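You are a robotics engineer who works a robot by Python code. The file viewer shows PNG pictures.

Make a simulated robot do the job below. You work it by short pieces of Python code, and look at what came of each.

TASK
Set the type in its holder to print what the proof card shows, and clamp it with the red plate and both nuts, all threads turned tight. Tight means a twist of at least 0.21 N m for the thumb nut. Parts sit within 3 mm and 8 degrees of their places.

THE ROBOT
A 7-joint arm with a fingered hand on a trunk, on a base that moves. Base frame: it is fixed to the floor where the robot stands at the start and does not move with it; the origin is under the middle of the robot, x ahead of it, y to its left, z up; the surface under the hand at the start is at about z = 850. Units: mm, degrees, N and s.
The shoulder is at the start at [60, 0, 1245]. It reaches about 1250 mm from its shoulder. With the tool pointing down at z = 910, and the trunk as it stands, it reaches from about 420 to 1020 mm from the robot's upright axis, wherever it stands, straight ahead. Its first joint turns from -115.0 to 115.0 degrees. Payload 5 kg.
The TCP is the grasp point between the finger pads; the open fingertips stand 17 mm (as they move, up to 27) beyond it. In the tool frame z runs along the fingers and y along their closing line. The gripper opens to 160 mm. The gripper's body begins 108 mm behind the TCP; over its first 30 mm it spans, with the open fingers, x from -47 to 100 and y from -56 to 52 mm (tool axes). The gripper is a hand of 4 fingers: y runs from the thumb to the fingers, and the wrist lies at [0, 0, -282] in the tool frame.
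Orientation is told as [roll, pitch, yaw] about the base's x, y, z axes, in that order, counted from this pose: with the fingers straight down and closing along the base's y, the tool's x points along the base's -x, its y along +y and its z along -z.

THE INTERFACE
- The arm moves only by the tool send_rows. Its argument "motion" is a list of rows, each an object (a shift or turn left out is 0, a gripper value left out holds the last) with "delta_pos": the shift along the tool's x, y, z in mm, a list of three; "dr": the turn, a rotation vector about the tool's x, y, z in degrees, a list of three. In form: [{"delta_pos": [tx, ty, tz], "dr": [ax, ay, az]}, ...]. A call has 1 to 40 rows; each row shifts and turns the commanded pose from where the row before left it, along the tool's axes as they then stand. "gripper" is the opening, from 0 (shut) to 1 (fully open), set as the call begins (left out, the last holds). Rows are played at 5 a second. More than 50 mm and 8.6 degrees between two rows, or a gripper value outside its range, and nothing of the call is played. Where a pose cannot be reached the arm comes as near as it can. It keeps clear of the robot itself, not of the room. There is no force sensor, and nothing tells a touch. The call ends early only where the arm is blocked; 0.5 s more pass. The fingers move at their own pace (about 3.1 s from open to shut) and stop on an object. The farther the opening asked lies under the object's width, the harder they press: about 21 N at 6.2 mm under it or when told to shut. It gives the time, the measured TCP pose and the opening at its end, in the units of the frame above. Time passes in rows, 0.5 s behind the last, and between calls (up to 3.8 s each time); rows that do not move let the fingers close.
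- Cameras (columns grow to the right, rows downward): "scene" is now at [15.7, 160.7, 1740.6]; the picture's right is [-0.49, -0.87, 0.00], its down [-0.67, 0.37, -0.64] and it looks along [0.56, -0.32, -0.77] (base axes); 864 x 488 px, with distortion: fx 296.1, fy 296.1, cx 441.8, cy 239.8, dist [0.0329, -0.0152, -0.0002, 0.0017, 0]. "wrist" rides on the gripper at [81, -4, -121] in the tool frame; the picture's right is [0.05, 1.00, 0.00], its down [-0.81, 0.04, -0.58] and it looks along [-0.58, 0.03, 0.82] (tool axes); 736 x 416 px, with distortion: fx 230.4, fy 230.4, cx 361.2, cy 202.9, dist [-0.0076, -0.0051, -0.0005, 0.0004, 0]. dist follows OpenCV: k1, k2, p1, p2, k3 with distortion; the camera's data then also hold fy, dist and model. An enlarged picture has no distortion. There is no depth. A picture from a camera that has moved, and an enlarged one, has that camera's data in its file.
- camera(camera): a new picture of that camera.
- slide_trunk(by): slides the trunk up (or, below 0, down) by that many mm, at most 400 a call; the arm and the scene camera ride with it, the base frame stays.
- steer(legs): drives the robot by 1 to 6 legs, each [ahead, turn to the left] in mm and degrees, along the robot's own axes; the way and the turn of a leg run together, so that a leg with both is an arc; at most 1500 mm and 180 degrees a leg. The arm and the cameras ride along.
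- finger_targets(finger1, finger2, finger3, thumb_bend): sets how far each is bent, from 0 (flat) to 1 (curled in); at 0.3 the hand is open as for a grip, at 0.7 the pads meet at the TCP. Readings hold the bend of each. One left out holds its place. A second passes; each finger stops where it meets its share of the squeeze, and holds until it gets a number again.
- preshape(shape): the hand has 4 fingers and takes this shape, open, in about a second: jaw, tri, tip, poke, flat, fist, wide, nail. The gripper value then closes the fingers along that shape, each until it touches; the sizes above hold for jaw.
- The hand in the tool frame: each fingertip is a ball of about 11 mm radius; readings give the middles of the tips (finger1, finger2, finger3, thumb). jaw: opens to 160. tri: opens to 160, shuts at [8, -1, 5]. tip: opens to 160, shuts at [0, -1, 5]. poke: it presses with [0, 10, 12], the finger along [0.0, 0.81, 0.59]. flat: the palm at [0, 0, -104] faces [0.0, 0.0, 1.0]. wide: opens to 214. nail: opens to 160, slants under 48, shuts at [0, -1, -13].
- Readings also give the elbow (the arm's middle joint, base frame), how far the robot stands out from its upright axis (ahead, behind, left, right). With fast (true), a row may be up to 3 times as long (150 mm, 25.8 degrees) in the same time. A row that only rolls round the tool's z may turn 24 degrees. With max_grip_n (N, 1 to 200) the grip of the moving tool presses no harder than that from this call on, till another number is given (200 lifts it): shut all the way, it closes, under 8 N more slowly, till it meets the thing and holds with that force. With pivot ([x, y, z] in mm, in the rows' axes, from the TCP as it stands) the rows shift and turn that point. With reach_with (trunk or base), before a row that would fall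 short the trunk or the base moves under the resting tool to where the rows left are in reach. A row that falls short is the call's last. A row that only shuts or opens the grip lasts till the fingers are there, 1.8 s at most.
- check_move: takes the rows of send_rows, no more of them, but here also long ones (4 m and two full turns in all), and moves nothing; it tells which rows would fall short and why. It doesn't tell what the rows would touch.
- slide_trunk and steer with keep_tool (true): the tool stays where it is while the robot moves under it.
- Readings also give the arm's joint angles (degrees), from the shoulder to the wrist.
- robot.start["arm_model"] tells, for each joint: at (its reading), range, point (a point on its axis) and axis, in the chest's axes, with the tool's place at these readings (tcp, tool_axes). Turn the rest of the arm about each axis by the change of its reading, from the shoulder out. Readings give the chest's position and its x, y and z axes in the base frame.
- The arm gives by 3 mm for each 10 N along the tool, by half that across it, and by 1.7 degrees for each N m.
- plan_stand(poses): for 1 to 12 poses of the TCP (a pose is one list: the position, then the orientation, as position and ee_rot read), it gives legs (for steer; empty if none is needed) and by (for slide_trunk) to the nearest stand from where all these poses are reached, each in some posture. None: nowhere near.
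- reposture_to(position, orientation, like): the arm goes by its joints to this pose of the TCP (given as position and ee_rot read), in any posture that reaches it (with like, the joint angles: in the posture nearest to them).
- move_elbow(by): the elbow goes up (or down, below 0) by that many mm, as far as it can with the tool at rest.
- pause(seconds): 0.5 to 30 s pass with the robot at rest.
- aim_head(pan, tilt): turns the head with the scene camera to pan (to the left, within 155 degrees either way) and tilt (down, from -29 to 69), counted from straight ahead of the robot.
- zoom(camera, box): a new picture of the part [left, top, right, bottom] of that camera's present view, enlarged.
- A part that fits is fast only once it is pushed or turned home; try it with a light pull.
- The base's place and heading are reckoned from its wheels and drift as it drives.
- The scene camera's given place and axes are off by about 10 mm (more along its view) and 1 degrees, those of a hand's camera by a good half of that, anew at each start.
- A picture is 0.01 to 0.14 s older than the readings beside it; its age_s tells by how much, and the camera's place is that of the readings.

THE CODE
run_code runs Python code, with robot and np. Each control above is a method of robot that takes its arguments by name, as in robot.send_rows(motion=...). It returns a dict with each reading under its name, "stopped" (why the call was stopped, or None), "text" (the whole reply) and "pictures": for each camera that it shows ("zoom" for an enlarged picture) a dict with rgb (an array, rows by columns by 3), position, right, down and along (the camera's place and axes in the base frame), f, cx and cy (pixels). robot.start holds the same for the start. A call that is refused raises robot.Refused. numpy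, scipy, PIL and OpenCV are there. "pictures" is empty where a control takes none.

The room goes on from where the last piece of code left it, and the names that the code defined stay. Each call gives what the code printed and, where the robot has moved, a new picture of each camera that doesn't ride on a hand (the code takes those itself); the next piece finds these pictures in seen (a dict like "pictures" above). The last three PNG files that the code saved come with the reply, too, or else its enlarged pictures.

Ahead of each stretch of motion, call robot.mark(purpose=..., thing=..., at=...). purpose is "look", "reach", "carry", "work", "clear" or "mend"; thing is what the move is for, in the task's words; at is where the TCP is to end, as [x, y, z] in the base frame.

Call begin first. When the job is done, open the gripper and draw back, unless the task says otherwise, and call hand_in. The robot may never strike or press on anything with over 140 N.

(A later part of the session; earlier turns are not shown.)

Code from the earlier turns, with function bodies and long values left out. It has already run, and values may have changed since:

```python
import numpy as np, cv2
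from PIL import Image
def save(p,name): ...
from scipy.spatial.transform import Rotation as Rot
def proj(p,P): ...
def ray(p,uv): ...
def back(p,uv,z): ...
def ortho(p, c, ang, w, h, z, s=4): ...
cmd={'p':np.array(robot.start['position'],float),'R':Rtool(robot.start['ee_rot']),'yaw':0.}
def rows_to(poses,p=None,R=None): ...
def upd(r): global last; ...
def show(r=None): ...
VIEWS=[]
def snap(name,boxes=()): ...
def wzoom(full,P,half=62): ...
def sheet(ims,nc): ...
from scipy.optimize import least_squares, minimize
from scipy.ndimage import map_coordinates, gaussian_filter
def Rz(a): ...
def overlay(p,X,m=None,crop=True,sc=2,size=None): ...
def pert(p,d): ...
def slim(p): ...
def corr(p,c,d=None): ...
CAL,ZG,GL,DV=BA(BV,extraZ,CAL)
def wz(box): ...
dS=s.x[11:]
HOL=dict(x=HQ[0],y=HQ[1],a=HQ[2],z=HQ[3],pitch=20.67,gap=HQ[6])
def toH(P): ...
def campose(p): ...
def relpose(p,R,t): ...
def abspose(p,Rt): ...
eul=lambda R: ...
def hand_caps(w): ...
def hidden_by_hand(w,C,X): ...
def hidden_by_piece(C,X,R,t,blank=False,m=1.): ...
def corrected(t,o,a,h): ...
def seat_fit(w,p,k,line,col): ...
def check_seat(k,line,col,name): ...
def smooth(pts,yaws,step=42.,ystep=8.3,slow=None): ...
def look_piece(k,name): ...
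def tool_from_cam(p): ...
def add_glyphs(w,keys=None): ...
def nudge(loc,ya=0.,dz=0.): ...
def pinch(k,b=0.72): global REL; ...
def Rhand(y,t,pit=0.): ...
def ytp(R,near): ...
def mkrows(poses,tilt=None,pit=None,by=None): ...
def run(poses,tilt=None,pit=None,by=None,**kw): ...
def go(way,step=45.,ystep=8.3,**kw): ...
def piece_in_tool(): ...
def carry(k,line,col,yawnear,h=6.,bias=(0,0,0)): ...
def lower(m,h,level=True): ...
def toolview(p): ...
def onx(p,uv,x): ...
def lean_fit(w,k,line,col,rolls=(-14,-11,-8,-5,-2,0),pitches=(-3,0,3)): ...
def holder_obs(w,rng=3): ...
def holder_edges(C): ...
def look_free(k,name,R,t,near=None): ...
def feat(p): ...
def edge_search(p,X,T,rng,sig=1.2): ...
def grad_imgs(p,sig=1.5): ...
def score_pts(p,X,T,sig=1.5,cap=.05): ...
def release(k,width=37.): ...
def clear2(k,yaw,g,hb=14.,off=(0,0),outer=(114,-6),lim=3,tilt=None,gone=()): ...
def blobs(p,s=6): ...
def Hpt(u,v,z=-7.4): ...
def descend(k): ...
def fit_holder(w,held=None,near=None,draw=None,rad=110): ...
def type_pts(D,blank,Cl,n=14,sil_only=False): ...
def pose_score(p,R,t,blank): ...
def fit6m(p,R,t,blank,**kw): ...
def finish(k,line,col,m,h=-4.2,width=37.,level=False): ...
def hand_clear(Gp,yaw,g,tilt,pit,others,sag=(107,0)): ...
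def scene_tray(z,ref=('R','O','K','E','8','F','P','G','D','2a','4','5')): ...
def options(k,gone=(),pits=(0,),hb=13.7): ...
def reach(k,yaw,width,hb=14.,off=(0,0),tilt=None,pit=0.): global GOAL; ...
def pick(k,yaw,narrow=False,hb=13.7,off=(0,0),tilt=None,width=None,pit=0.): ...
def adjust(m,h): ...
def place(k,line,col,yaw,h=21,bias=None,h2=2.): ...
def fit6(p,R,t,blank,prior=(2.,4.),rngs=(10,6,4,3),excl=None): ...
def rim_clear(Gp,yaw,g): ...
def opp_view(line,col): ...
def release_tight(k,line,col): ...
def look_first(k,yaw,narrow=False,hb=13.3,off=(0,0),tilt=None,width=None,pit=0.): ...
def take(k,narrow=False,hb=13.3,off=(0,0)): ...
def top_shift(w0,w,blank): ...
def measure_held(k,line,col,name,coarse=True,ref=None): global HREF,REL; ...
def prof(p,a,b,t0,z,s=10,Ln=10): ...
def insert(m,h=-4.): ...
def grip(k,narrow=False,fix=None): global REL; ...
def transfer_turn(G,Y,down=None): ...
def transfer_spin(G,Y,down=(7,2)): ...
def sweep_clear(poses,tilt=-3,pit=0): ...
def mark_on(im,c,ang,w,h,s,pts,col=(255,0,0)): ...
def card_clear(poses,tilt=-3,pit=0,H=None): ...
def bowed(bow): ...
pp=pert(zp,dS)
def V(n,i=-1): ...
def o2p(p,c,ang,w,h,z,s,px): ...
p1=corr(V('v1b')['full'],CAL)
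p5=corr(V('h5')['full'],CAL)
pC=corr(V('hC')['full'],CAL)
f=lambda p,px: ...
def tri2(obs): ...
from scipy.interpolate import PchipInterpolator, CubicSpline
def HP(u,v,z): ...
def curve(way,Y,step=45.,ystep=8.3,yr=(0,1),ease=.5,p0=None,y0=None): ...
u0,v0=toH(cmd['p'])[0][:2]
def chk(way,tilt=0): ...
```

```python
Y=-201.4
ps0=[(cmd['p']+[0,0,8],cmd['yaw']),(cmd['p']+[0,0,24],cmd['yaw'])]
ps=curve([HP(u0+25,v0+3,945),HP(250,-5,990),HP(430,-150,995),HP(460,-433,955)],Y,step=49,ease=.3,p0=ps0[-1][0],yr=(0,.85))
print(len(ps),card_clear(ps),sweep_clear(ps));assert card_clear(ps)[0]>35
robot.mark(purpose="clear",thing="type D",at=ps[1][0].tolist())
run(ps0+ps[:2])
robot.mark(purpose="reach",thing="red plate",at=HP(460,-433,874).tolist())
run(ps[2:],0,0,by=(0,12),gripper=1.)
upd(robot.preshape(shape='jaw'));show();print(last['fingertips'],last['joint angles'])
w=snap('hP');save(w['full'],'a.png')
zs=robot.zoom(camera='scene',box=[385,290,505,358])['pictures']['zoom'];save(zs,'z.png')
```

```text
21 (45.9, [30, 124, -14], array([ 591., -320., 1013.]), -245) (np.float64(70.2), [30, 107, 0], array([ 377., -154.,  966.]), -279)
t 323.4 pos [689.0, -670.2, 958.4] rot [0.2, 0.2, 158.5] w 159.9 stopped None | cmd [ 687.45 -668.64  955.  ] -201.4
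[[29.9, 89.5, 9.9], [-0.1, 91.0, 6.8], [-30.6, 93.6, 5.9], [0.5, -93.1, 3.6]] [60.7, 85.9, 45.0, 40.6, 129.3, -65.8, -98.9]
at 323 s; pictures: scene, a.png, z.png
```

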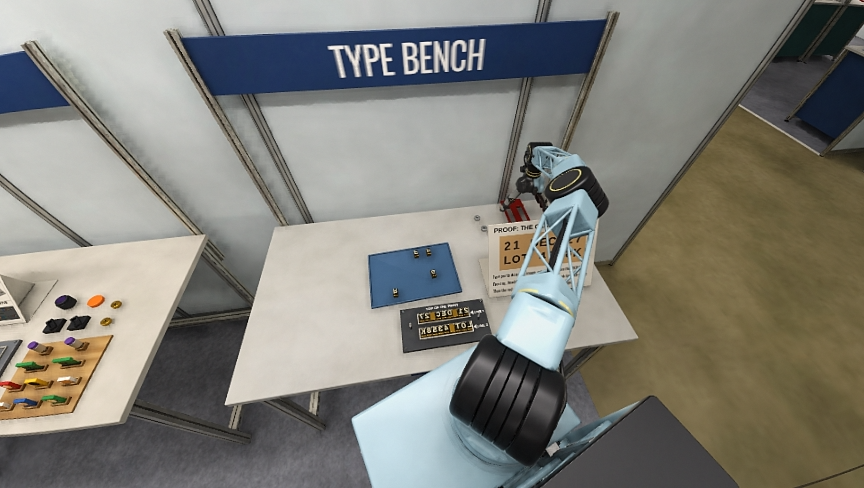

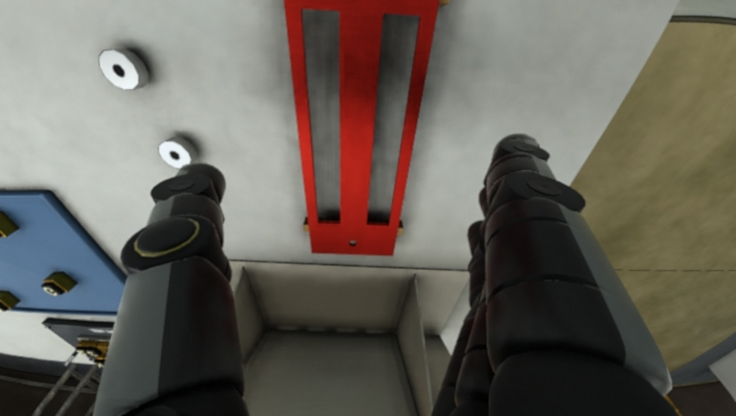

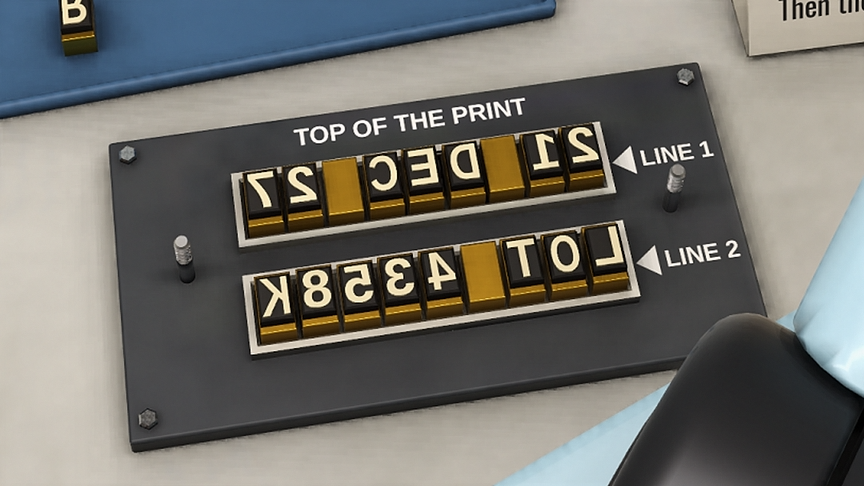

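```python
w['z']=[wz([250,0,480,130]),wz([235,140,465,270]),wz([60,30,200,109]),wz([110,112,250,191]),wz([290,200,415,271]),wz([240,0,470,260])]
Image.fromarray(np.vstack([np.hstack([w['z'][0]['rgb'],w['z'][1]['rgb']]),np.hstack([w['z'][2]['rgb'],w['z'][3]['rgb']])])).save('a.png')
ZS=zs;Image.fromarray(ortho(pert(zs,dS),Hpt(0,0),HOL['a'],230,110,890,s=5)[:,::-1]).save('z.png')
```

```text
at 323 s; pictures: a.png, z.png
```

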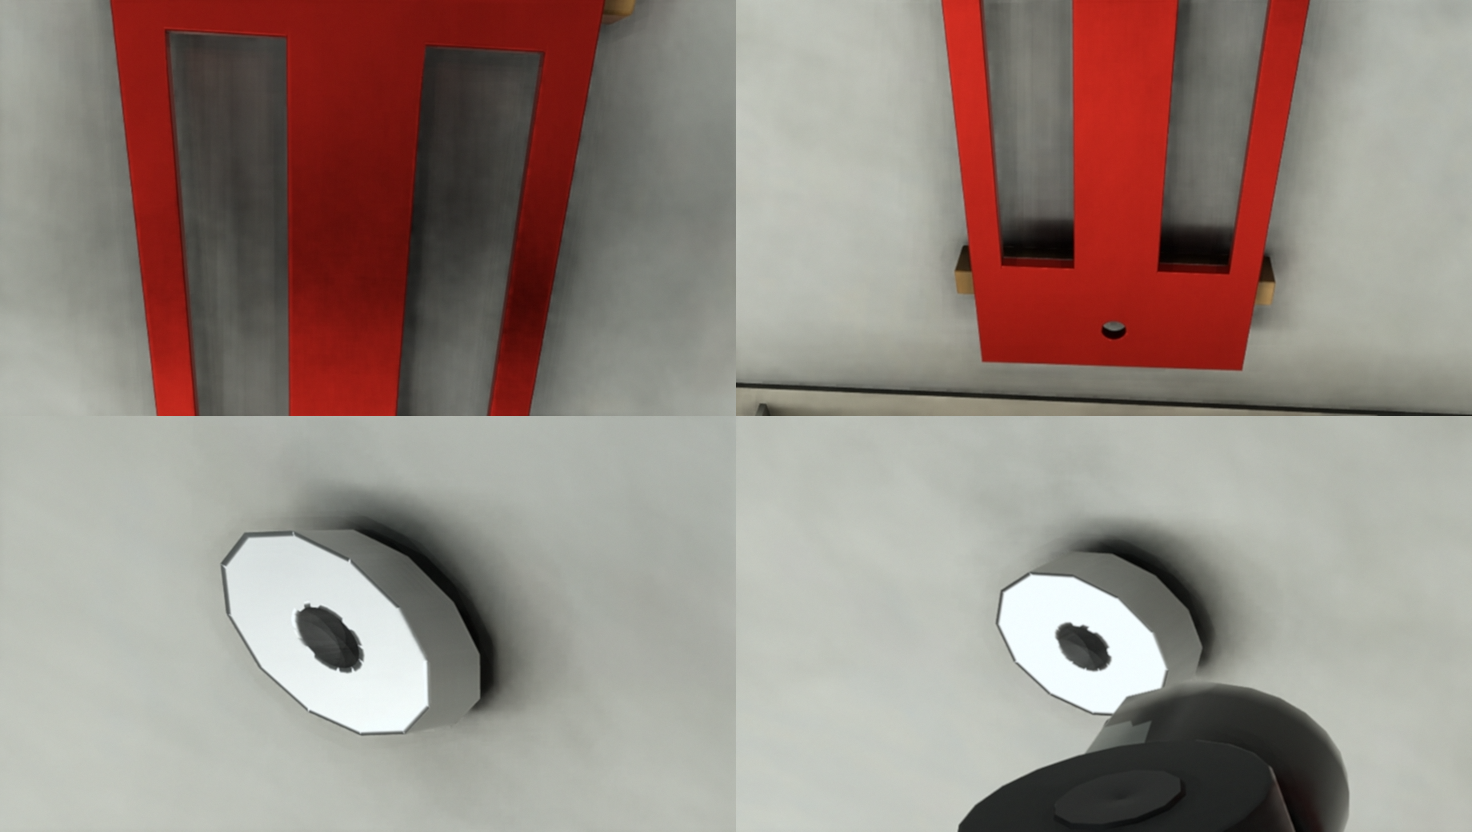

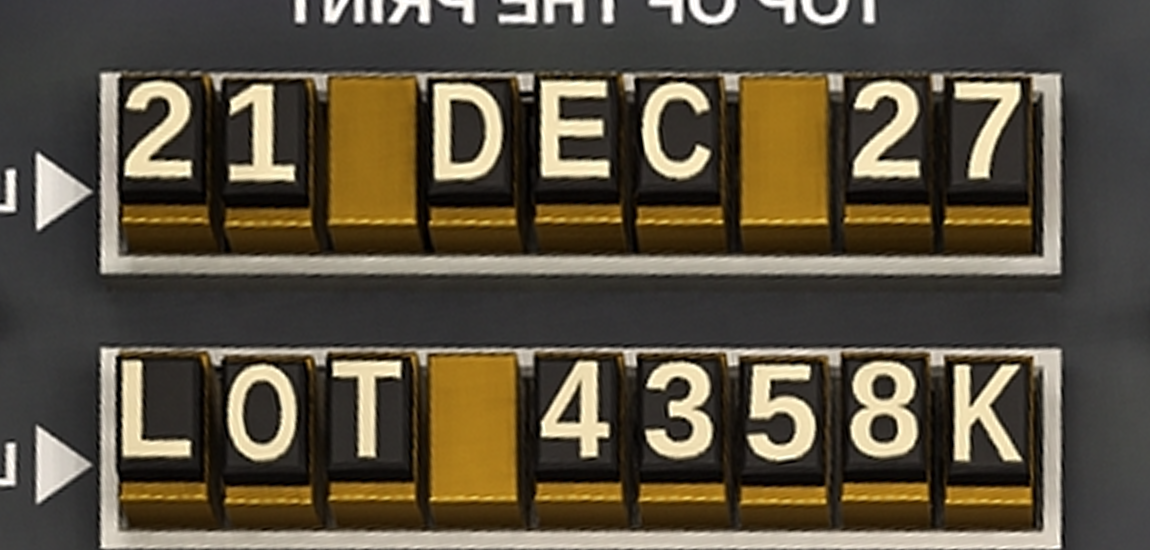

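```python
z0,z1,z2,z3,z4=[corr(q,CAL) for q in w['z'][:5]]
for z in(869,871,873):
    A=toH(back(z0,[[166,30],[288,37],[426,44],[545,52],[111,0],[603,0]],z));B=toH(back(z1,[[265,265],[338,268],[422,271],[494,274],[246,362],[507,370],[378,330],[365.5,330],[390,330]],z))
    print(z,'slot gap',((A[0]+A[1])-(A[2]+A[3]))[1]/2,((B[0]+B[1])-(B[2]+B[3]))[1]/2);print(A[:,:2].T,'\n',B[:,:2].T)
print('thick',toH(back(z1,[[300,258.5]],866)),toH(back(z1,[[300,266.5]],871)))
print('rest',toH(back(z1,[[219,266],[221,293],[539,280],[537,304]],865)),toH(back(z1,[[224,246],[534,256]],854)))
for q,c,e in((z2,[327,222],[[222,150],[246,117],[293,116],[350,144],[399,192],[427,245],[428,290],[404,316],[360,317],[309,294],[261,250],[229,198]]),(z3,[347,231],[[261,206],[270,174],[294,157],[337,160],[382,182],[417,217],[431,255]])):
    for z in(864,867,870):
        C=back(q,[c],z)[0];E=back(q,e,z);print(z,C,np.linalg.norm(E-C,axis=1).round(1))
print(back(z2,[[354,114],[410,139],[456,188],[480,240],[479,286]],854))
Image.fromarray(w['z'][4]['rgb']).save('a.png')
zn=robot.zoom(camera='scene',box=[440,185,548,246])['pictures']['zoom'];save(zn,'z.png')
```

```text
869 slot gap 56.33362854016781 56.89487245708699
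[[ 555.84  555.87  556.06  555.9   560.21  564.96]
 [-393.88 -420.24 -450.3  -476.48 -382.7  -487.11]] 
 [[ 365.06  364.9   364.93  364.75  313.91  314.31  334.31  334.08  334.53]
 [-393.39 -419.78 -450.31 -476.64 -382.59 -487.79 -435.07 -430.24 -439.71]]
871 slot gap 55.78266084576069 56.338415550020954
[[ 555.66  555.7   555.89  555.73  560.    564.7 ]
 [-394.29 -420.4  -450.17 -476.09 -383.23 -486.61]] 
 [[ 366.76  366.6   366.63  366.45  316.1   316.5   336.3   336.08  336.53]
 [-393.81 -419.94 -450.17 -476.25 -383.11 -487.28 -435.08 -430.3  -439.68]]
873 slot gap 55.23169315135368 55.78195864295503
[[ 555.49  555.53  555.72  555.56  559.79  564.44]
 [-394.71 -420.56 -450.03 -475.7  -383.75 -486.11]] 
 [[ 368.45  368.29  368.32  368.15  318.3   318.69  338.3   338.07  338.52]
 [-394.23 -420.1  -450.04 -475.85 -383.64 -486.78 -435.1  -430.36 -439.65]]
thick [[ 366.22 -405.71   -7.53]] [[ 366.65 -406.32   -2.53]]
rest [[ 360.38 -375.53   -8.53]
 [ 347.   -374.97   -8.53]
 [ 359.23 -494.59   -8.53]
 [ 347.12 -495.65   -8.53]] [[ 361.05 -375.2   -19.53]
 [ 361.79 -493.91  -19.53]]
864 [ 804.45 -507.09  864.  ] [14.7 15.  15.  15.1 15.1 15.2 15.  14.9 14.6 14.5 14.3 14.5]
867 [ 803.81 -509.85  867.  ] [14.5 14.8 14.8 14.8 14.9 14.9 14.8 14.7 14.4 14.3 14.1 14.3]
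870 [ 803.16 -512.6   870.  ] [14.3 14.5 14.6 14.6 14.7 14.7 14.6 14.5 14.2 14.1 13.9 14.1]
864 [ 730.3 -497.2  864. ] [14.8 14.5 14.8 14.7 14.8 14.9 14.8]
867 [ 730.72 -500.09  867.  ] [14.6 14.3 14.6 14.5 14.6 14.7 14.6]
870 [ 731.14 -502.98  870.  ] [14.4 14.1 14.4 14.3 14.4 14.5 14.4]
[[ 817.02 -516.15  854.  ]
 [ 811.46 -522.06  854.  ]
 [ 803.59 -523.59  854.  ]
 [ 796.2  -521.12  854.  ]
 [ 790.59 -515.03  854.  ]]
at 323 s; pictures: a.png, z.png
```

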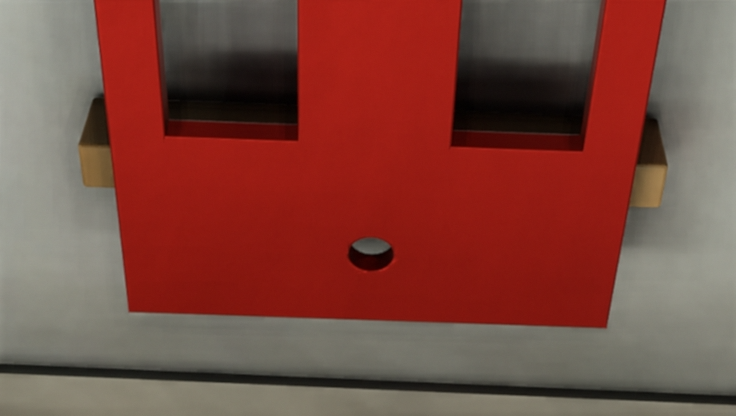

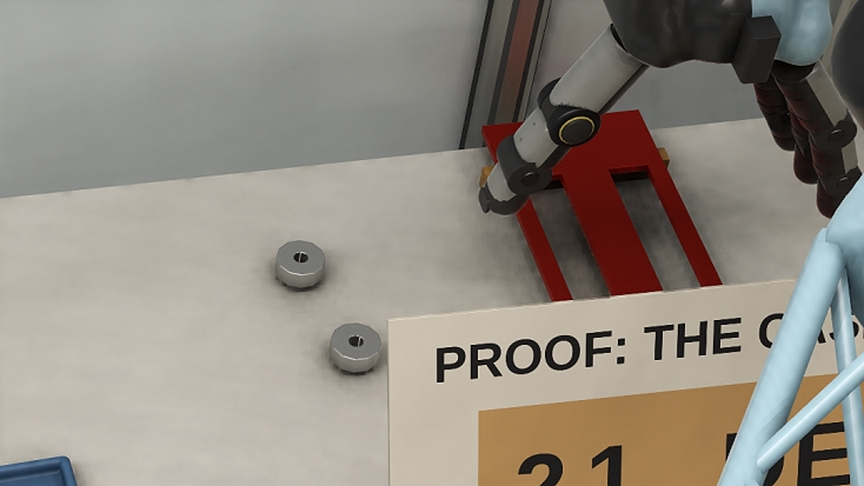

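```python
PD=np.array([144.5,51.75,94.25,15.,40.9,124.6,4.65,5.])
def plate_edges(D,Cl):
    L,W,sl,si,so,hx,hr,T=D;E=[]
    def seg(a,b,n,k):
        for t in np.linspace(.04,.96,k): E.append((*(np.array(a)+(np.array(b)-a)*t),*n))
    for s in(-1,1):
        seg((-L,s*W),(L,s*W),(0,s),60);seg((s*L,-W),(s*L,W),(s,0),26)
        seg((-sl,s*si),(sl,s*si),(0,s),40);seg((-sl,s*so),(sl,s*so),(0,-s),40)
        for q in(-1,1): seg((q*sl,s*(si+1.5)),(q*sl,s*(so-1.5)),(-q,0),9)
    E=np.array(E);X=np.c_[E[:,:2],np.zeros(len(E))];N=np.c_[E[:,2:],np.zeros(len(E))]
    X[((Cl-X)*N).sum(1)>0,2]=-T
    return X,N
def redness(p):
    if '_r' not in p:
        a=cv2.GaussianBlur(p['rgb'].astype(np.float32),(0,0),.8);p['_r']=a
    return p['_r']
def fit_plate(w,tiles,R,t,D=None,free=(),rngs=(14,6,3),prior=(3,3),mask=None,d=None):
    D=(PD if D is None else D).copy();free=list(free);C=corr(w['full'],CAL,d)['position'];Cl=R.T@(C-t);x=np.r_[np.zeros(6),D[free]];R_,t_=R,t
    def unpack(x):
        DD=D.copy();DD[free]=x[6:];return Rot.from_rotvec(x[3:6],degrees=True).as_matrix()@R_,t_+x[:3],DD
    for rng in rngs:
        R,t,DD=unpack(x);X,N=plate_edges(DD,Cl);Xw=X@R.T+t;Nw=N@R.T;Tw=np.cross(Nw,R[:,2]);ok=~hidden_by_hand(w,C,Xw) if mask is None else mask(Xw);obs=[]
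        for p in tiles:
            q=corr(p,CAL,d);u=proj(q,Xw);i=np.where(ok&((Xw-C)@q['along']>20)&(u[:,0]>rng+5)&(u[:,0]<731-rng)&(u[:,1]>rng+5)&(u[:,1]<411-rng))[0]
            if not len(i): continue
            u=u[i];tt=proj(q,Xw[i]+Tw[i]*.3)-u;tt/=np.linalg.norm(tt,axis=1)[:,None];nn=np.c_[-tt[:,1],tt[:,0]];nn*=np.sign(((proj(q,Xw[i]+Nw[i]*.3)-u)*nn).sum(1))[:,None]
            s=np.arange(-rng-3,rng+3.01,.5);a=redness(p);pr=0
            for o in(-1.5,0,1.5):
                Q=u[:,None]+nn[:,None]*s[None,:,None]+o*tt[:,None];pr=pr+np.stack([map_coordinates(a[...,c],[Q[...,1],Q[...,0]],order=1) for c in range(3)],-1)/3
            r=(pr[...,0]-pr[...,1])/(pr[...,0]+pr[...,1]+12);ch=pr[...,0]-2*pr[...,1]+pr[...,2];k=np.arange(len(i))
            st=r[:,:-10]-r[:,10:];j=st.argmax(1)+5;good=(st.max(1)>.25)&(r[k,np.clip(j-5,0,None)]>.4)&(r[k,np.clip(j+5,0,len(s)-1)]<.35)&(j>5)&(j<len(s)-6)
            off=np.zeros(len(i))
            for n_ in k[good]:
                lo,hi=max(j[n_]-6,0),min(j[n_]+7,len(s));seg=pr[n_,lo:hi];dv=seg[0]-seg[-1];fr=np.clip((seg-seg[-1])@dv/(dv@dv),0,1);off[n_]=s[lo]+np.trapezoid(fr,dx=.5)
            obs.append((slim(q),i[good],(u+nn*off[:,None])[good],nn[good]))
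        def f(x):
            R,t,DD=unpack(x);Xw=plate_edges(DD,Cl)[0]@R.T+t if free else X@R.T+t
            return np.concatenate([((proj(q,Xw[i])-m_)*nn).sum(1) for q,i,m_,nn in obs if len(i)])
        x=least_squares(lambda x:np.r_[f(x),x[:3]/prior[0],x[3:6]/prior[1],(x[6:]-D[free])/1.],x,loss='soft_l1',f_scale=max(rng/6,.5)).x
    R,t,DD=unpack(x);e=f(x);Xw=plate_edges(DD,Cl)[0]@R.T+t
    ims=[overlay(corr(p,CAL,d),Xw[ok&((Xw-C)@p['along']>20)],sc=1) for p in tiles]
    return R,t,DD,(len(e),np.median(abs(e)).round(2)),ims
wP=V('hP');tl=[wP['z'][0],wP['z'][1],wP['z'][4],wP['z'][5]]
R,t,DD,e,ims=fit_plate(wP,tl,Rz(HOL['a']),HP(461.4,-435.2,871.7),free=[0,1,2,3,4,7])
print(toH(t),t,eul(R),DD,e,DD[3]+DD[4]);Image.fromarray(sheet(ims,2)).save('a.png')
```

```text
[[ 461.98 -434.89   -1.7 ]] [ 688.64 -671.11  871.83] [ -0.02  -0.   -20.56] [144.69  51.72  93.95  14.88  41.22 124.6    4.65   4.  ] (713, np.float64(0.19)) 56.104969052743094
at 323 s; pictures: a.png
```

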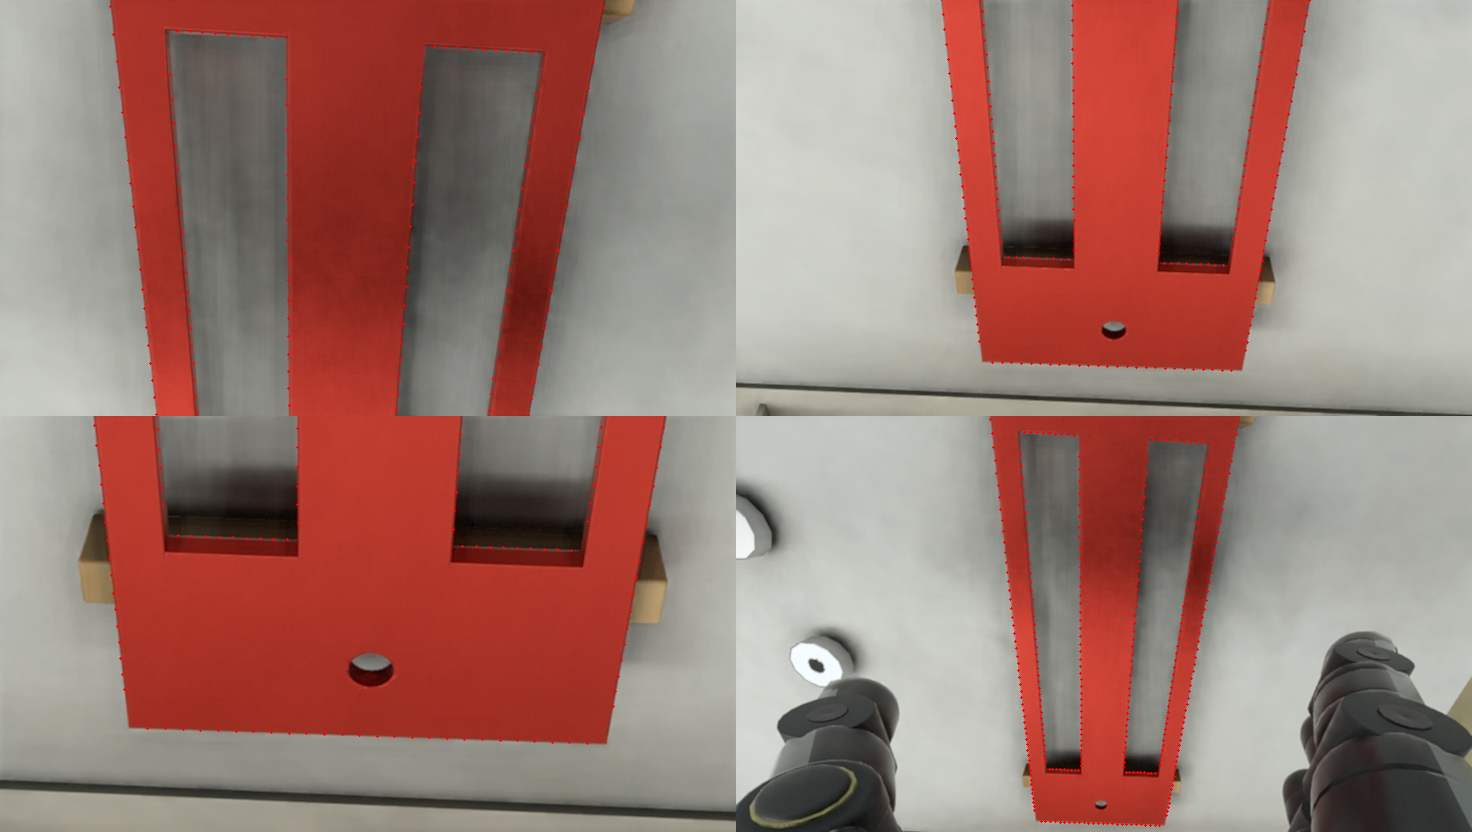

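```python
PD=np.array([144.5,51.7,94.1,14.9,41.1,124.6,4.65,4.6]);PL=(R,t)
Rt,pt=tool_from_cam(corr(wP['full'],CAL));print(pt,ytp(Rt,-201))
Y=cmd['yaw']+(eul(R)[2]-180-ytp(Rt,-201)[0]);Rg=Rhand(Y,-.7);G=np.r_[t[:2],873.9]-Rg@[0,-1,0];G=cmd['p']+(G-pt);print(G,Y)
run([(G+[0,0,h],Y) for h in(66,48,33,24,22)],-.7,0,gripper=120/160);show();print(last['fingertips'])
def plate_look(name,R,t,d=None,w=None,free=(),**kw):
    w=w or snap(name);fc=corr(w['full'],CAL);s=np.sign(R[:,0]@(fc['position']-t))
    if 'pt' not in w: w['pt']=[wzoom(fc,t+R@[s*x,0,0],hw) for x,hw in((95,150),(20,140),(-60,110),(-118,68))]
    R,t,DD,e,ims=fit_plate(w,w['pt'],R,t,d=d,free=free,**kw);Image.fromarray(sheet(ims,2)).save('a.png')
    Rt,pt=tool_from_cam(corr(w['full'],CAL,d));print(name,'plate',toH(t)[0],eul(Rz(-HOL['a'])@R),e,'| in tool',Rt.T@(t-pt),DD if len(free) else '');return w,R,t,Rt,pt
w,R,t,Rt,pt=plate_look('hP2',R,t)
```

```text
[ 689.23 -672.82  956.42] (np.float64(-201.52804046325605), np.float64(-0.19306738934129467), np.float64(0.31353856719083634))
[ 686.52 -667.87  872.49] -200.43000235311334
t 324.9 pos [688.5, -669.8, 897.0] rot [0.6, 0.1, 159.6] w 122.7 stopped None | cmd [ 686.52 -667.87  894.49] -200.43
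[[29.8, 69.7, 7.4], [-0.1, 69.9, 6.7], [-30.5, 69.9, 7.6], [0.5, -74.0, 4.7]]
hP2 plate [ 461.92 -436.33   -1.07] [-0.09 -0.1   0.06] (509, np.float64(0.21)) | in tool [-0.46 -1.01 25.12]
at 325 s; pictures: scene, a.png
```

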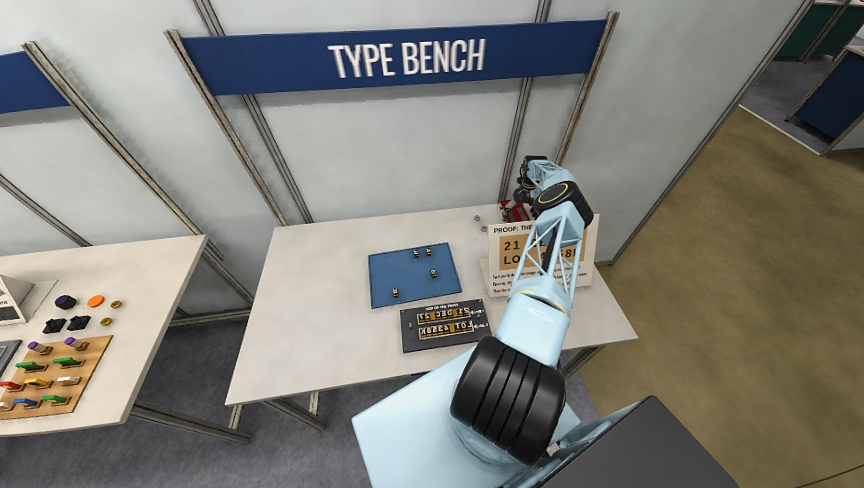

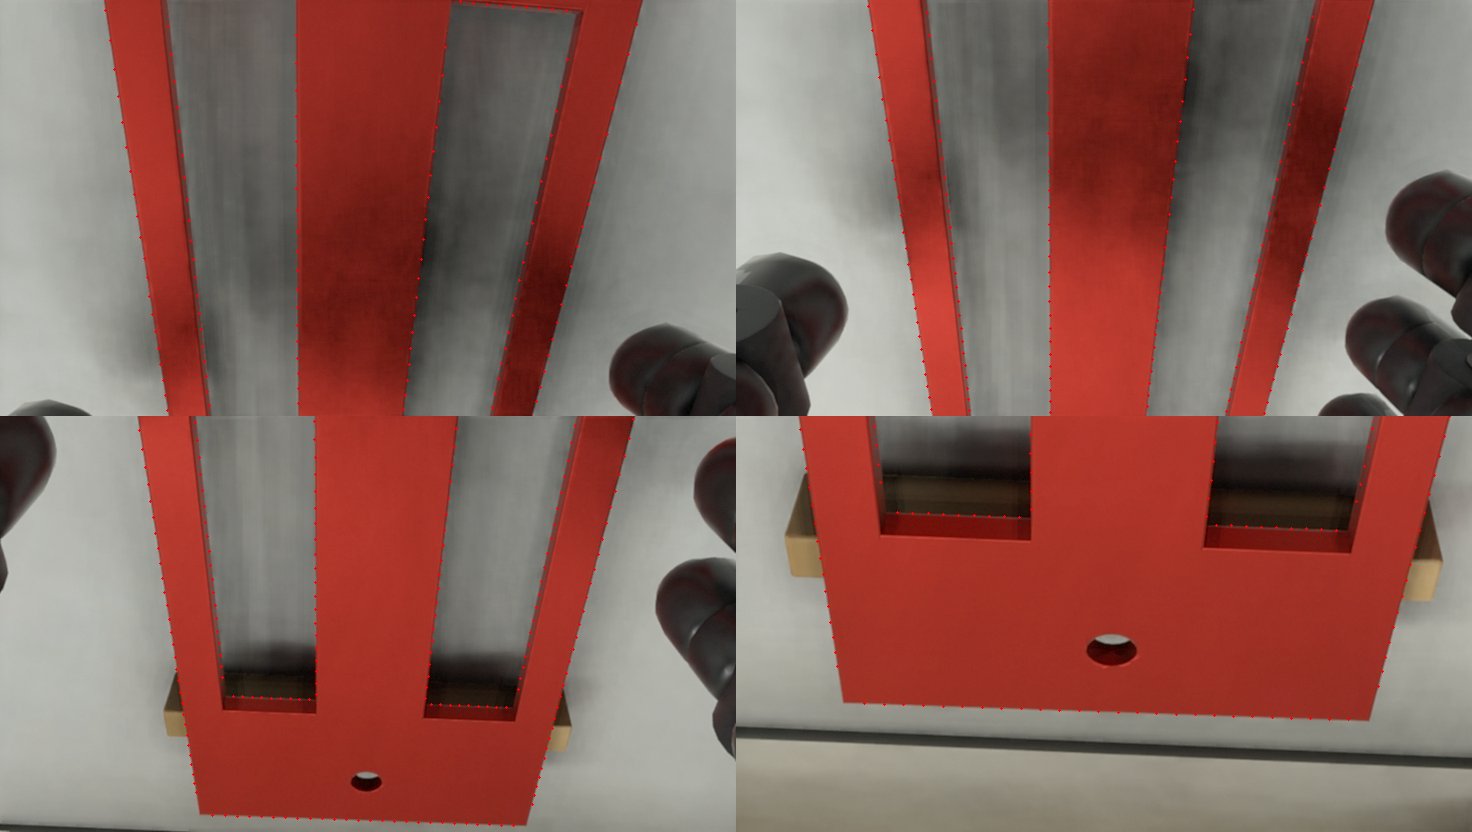

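```python
G=cmd['p']-[0,0,22.6];Y=cmd['yaw']
run([(G+[0,0,h],Y) for h in(14,6,1.5,0)]);show();print(last['fingertips'])
w,R,t,Rt,pt=plate_look('gP',R,t);loc=Rt.T@(t-pt)
assert 1.2<loc[2]<3.9
run([(cmd['p'],Y)],gripper=90/160,max_grip_n=20);show();print(last['fingertips'])
w,R,t,Rt,pt=plate_look('cP',R,t);save(w['full'],'b.png')
```

```text
t 326.0 pos [687.3, -671.1, 875.8] rot [0.5, 0.1, 159.5] w 120.0 stopped None | cmd [ 686.52 -667.87  871.89] -200.43
[[29.8, 69.7, 7.4], [-0.1, 69.9, 6.7], [-30.5, 69.9, 7.6], [0.3, -71.9, 5.1]]
gP plate [ 461.3  -435.73   -1.78] [-0.07  0.04  0.05] (433, np.float64(0.21)) | in tool [-0.64 -1.39  2.85] 
t 327.5 pos [687.3, -671.2, 875.3] rot [0.6, 0.1, 159.5] w 96.5 stopped None | cmd [ 686.52 -667.87  871.89] -200.43
[[29.8, 57.8, 8.0], [-0.5, 58.1, 6.7], [-28.8, 57.8, 6.7], [0.7, -64.2, 4.3]]
cP plate [ 461.29 -433.89   -1.85] [-0.05  0.06  0.03] (397, np.float64(0.24)) | in tool [-0.66 -3.33  2.4 ]
at 327 s; pictures: scene, a.png, b.png
```

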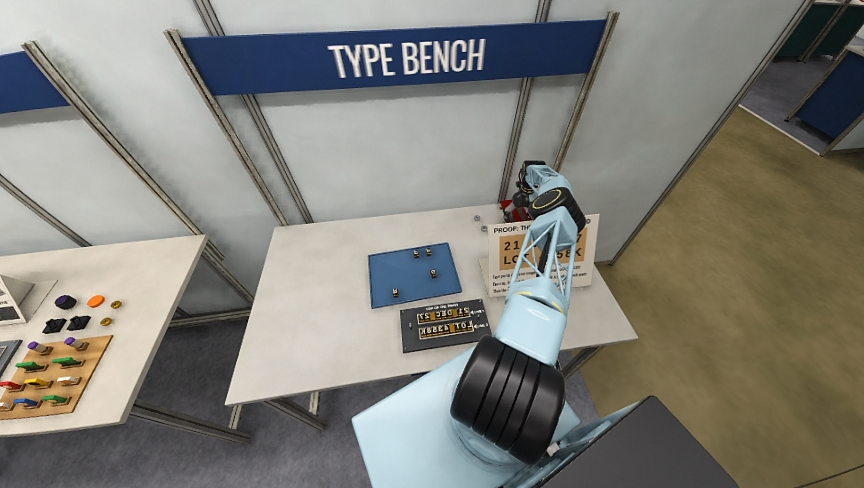

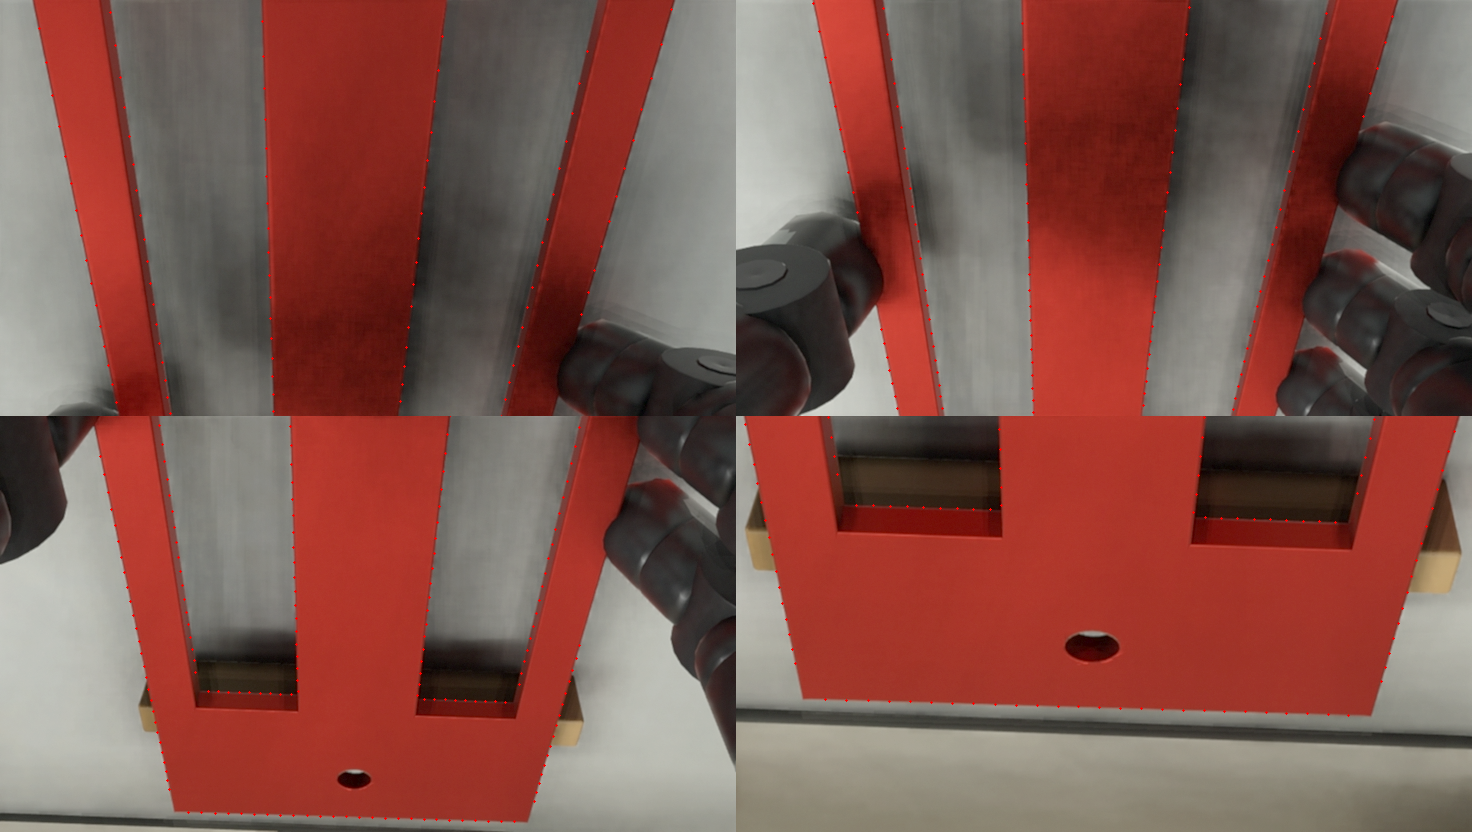

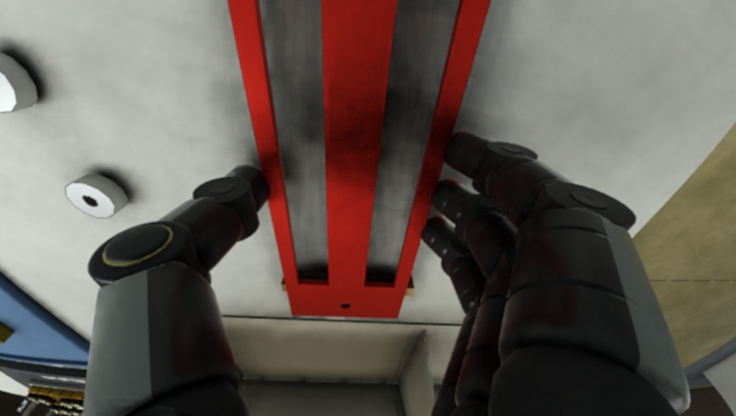

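```python
PREL=(Rt.T@R,Rt.T@(t-pt))
def plate_held(name,d=None,w=None,**kw):
    global PREL
    w=w or snap(name);Rt,pt=tool_from_cam(corr(w['full'],CAL,d));old=PREL
    w,R,t,Rt,pt=plate_look(name,Rt@PREL[0],pt+Rt@PREL[1],d=d,w=w,**kw);PREL=(Rt.T@R,Rt.T@(t-pt))
    print('   slip',PREL[1]-old[1],Rot.from_matrix(PREL[0]@old[0].T).as_rotvec(degrees=True),last['fingertips']);return w,R,t,Rt,pt
robot.mark(purpose="carry",thing="red plate",at=HP(0,0,891).tolist())
G=cmd['p'].copy();run([(G+[0,0,h],Y) for h in(4,12,22,30)]);show()
w,R,t,Rt,pt=plate_held('lP')
```

```text
t 328.9 pos [687.7, -669.3, 905.1] rot [0.6, 0.1, 159.5] w 95.4 stopped None | cmd [ 686.52 -667.87  901.89] -200.43
lP plate [ 461.   -433.29   28.08] [0.09 0.06 0.01] (446, np.float64(0.31)) | in tool [-1.09 -3.34  2.66] 
   slip [-0.43 -0.02  0.26] [0.08 0.06 0.  ] [[29.8, 57.8, 8.0], [-0.5, 58.1, 6.7], [-28.8, 57.8, 6.7], [0.4, -63.6, 3.6]]
at 329 s; pictures: scene, a.png
```

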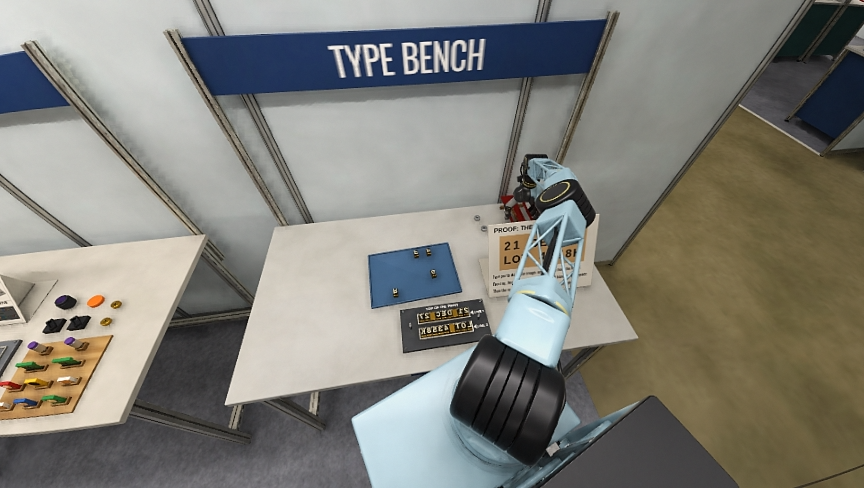

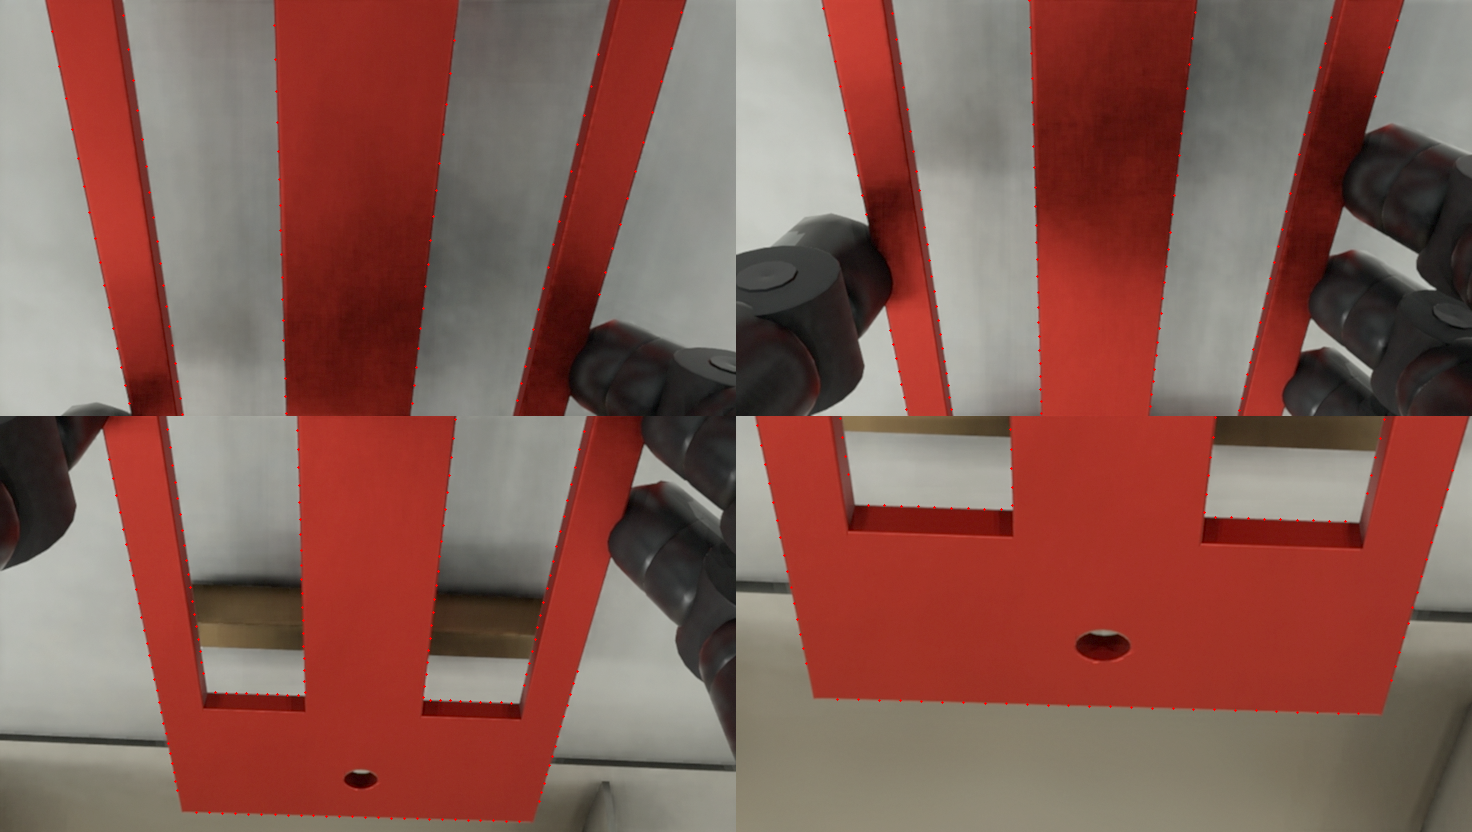

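```python
sc=robot.camera(camera='scene')['pictures']['scene']
# wall: foot of the post seen from the scene camera against the same post in hand-camera pictures
zq=robot.zoom(camera='scene',box=[470,130,614,211])['pictures']['zoom']
Image.fromarray(np.vstack([np.hstack([V('hP')['full']['rgb'],V('hC')['full']['rgb']]),np.hstack([V('v1b')['full']['rgb'],V('hb3')['full']['rgb']])])).save('a.png')
save(zq,'z.png')
c=[]
for i,v in enumerate(VIEWS):
    p=corr(v['full'],CAL)
    for s in(-1,1):
        Pq=HP(0,s*124.6,905);d=(Pq-p['position'])@p['along'];uv=proj(p,Pq)[0]
        if 50<d<300 and 10<uv[0]<726 and 5<uv[1]<410 and 'd' in v and not hidden_by_hand(v,p['position'],Pq[None])[0]: c.append((i,v['name'],s,round(d),uv.round().tolist()))
print(c)
```

```text
[(2, 'hL', 1, 128, [614.0, 15.0]), (8, 'sL', -1, 137, [285.0, 246.0]), (9, 'sL', -1, 137, [285.0, 246.0]), (19, 'mL', -1, 154, [389.0, 244.0]), (20, 'mL2', -1, 133, [402.0, 258.0]), (21, 'mL3', -1, 133, [402.0, 261.0]), (22, 'mL4', -1, 175, [384.0, 243.0]), (23, 'mL5', -1, 179, [387.0, 240.0]), (24, 'mL6', -1, 176, [388.0, 248.0]), (25, 'sL3', -1, 176, [388.0, 248.0]), (29, 'pC', -1, 215, [311.0, 323.0]), (30, 'pC1', -1, 211, [315.0, 330.0]), (31, 'iC', -1, 203, [316.0, 338.0]), (32, 'sC', -1, 204, [315.0, 339.0]), (36, 'pb2', -1, 117, [195.0, 152.0]), (36, 'pb2', 1, 131, [642.0, 169.0]), (37, 'pb21', -1, 108, [177.0, 157.0]), (37, 'pb21', 1, 123, [656.0, 177.0]), (38, 'ib2', -1, 102, [169.0, 160.0]), (38, 'ib2', 1, 116, [675.0, 178.0]), (39, 'sb2', -1, 103, [169.0, 162.0]), (39, 'sb2', 1, 117, [671.0, 179.0]), (43, 'p7', 1, 123, [435.0, 155.0]), (44, 'p71', 1, 117, [442.0, 157.0]), (45, 'i7', 1, 113, [444.0, 165.0]), (46, 's7', 1, 113, [444.0, 165.0]), (50, 'p1', -1, 109, [424.0, 83.0]), (50, 'p1', 1, 253, [375.0, 336.0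]), (51, 'p11', -1, 99, [423.0, 82.0]), (51, 'p11', 1, 233, [374.0, 358.0]), (55, 'pO', -1, 183, [383.0, 253.0]), (56, 'pO_1', -1, 168, [389.0, 275.0]), (57, 'iO', -1, 164, [390.0, 281.0]), (58, 'sO', -1, 165, [390.0, 281.0]), (62, 'pb3', -1, 263, [325.0, 291.0]), (62, 'pb3', 1, 81, [278.0, 10.0]), (63, 'pb3_1', -1, 252, [322.0, 308.0]), (63, 'pb3_1', 1, 69, [267.0, 25.0]), (64, 'ib3', -1, 248, [323.0, 313.0]), (64, 'ib3', 1, 66, [268.0, 28.0]), (65, 'sb3', -1, 249, [322.0, 313.0]), (65, 'sb3', 1, 67, [268.0, 30.0]), (69, 'p2a', -1, 249, [317.0, 335.0]), (69, 'p2a', 1, 109, [294.0, 72.0]), (70, 'p2a_1', -1, 233, [320.0, 353.0]), (70, 'p2a_1', 1, 92, [292.0, 75.0]), (71, 'i2a', -1, 231, [319.0, 358.0]), (71, 'i2a', 1, 89, [289.0, 79.0]), (72, 's2a', -1, 231, [319.0, 358.0]), (72, 's2a', 1, 89, [288.0, 79.0]), (76, 'p5', -1, 136, [626.0, 163.0]), (76, 'p5', 1, 116, [185.0, 146.0]), (77, 'p5_1', -1, 127, [653.0, 168.0]), (77, 'p5_1', 1, 107, [183.0, 149.0]), (78, 'i5', -1, 121, [667.0, 172.0]), (78, 'i5', 1, 101, [176.0, 153.0]), (79, 's5', -1, 121, [667.0, 172.0]), (79, 's5', 1, 101, [175.0, 153.0]), (90, 'pK', -1, 260, [370.0, 346.0]), (90, 'pK', 1, 119, [411.0, 121.0]), (91, 'pK_1', -1, 251, [371.0, 358.0]), (91, 'pK_1', 1, 109, [417.0, 129.0]), (92, 'iK', -1, 246, [373.0, 365.0]), (92, 'iK', 1, 105, [425.0, 137.0]), (93, 'sK', -1, 246, [373.0, 365.0]), (93, 'sK', 1, 105, [425.0, 137.0]), (99, 'pE', -1, 214, [315.0, 298.0]), (100, 'pE_1', -1, 200, [315.0, 320.0]), (101, 'pE_2', -1, 200, [315.0, 320.0]), (102, 'iE', -1, 195, [313.0, 326.0]), (103, 'sE', -1, 195, [313.0, 326.0]), (107, 'p8', -1, 250, [372.0, 336.0]), (107, 'p8', 1, 111, [418.0, 77.0]), (108, 'p8_1', -1, 237, [373.0, 352.0]), (108, 'p8_1', 1, 97, [427.0, 80.0]), (109, 'i8', -1, 231, [375.0, 359.0]), (109, 'i8',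 1, 91, [434.0, 81.0]), (110, 's8', -1, 231, [375.0, 359.0]), (110, 's8', 1, 92, [434.0, 82.0]), (114, 'pb1', -1, 205, [380.0, 288.0]), (115, 'pb1_1', -1, 192, [384.0, 305.0]), (116, 'ib1', -1, 187, [384.0, 313.0]), (117, 'sb1', -1, 187, [384.0, 312.0]), (121, 'p1', -1, 109, [416.0, 86.0]), (121, 'p1', 1, 251, [373.0, 340.0]), (122, 'p1_1', -1, 98, [427.0, 84.0]), (122, 'p1_1', 1, 238, [371.0, 352.0]), (123, 'i1', -1, 90, [433.0, 85.0]), (123, 'i1', 1, 231, [371.0, 360.0]), (124, 's1', -1, 92, [433.0, 84.0]), (124, 's1', 1, 233, [373.0, 357.0]), (132, 'p3', -1, 230, [375.0, 312.0]), (133, 'p3_1', -1, 213, [378.0, 332.0]), (134, 'i3', -1, 209, [379.0, 339.0]), (135, 's3', -1, 209, [379.0, 339.0]), (139, 'p4', -1, 215, [378.0, 299.0]), (140, 'p4_1', -1, 199, [382.0, 321.0]), (141, 'i4', -1, 196, [382.0, 327.0]), (142, 's4', -1, 196, [382.0, 327.0]), (147, 'p2b', -1, 128, [413.0, 128.0]), (147, 'p2b', 1, 265, [366.0, 346.0]), (148, 'p2b_1', -1, 111, [423.0, 136.0]), (148, 'p2b_1', 1, 248, [367.0, 364.0]), (149, 'i2b', -1, 104, [428.0, 135.0]), (149, 'i2b', 1, 241, [367.0, 370.0]), (150, 's2b', -1, 104, [428.0, 135.0]), (150, 's2b', 1, 241, [368.0, 370.0]), (154, 'pD', 1, 230, [375.0, 316.0]), (155, 'pD_1', 1, 213, [377.0, 335.0]), (156, 'iD', 1, 208, [378.0, 342.0]), (157, 'sD', 1, 209, [378.0, 341.0])]
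at 329 s; pictures: a.png, z.png
```

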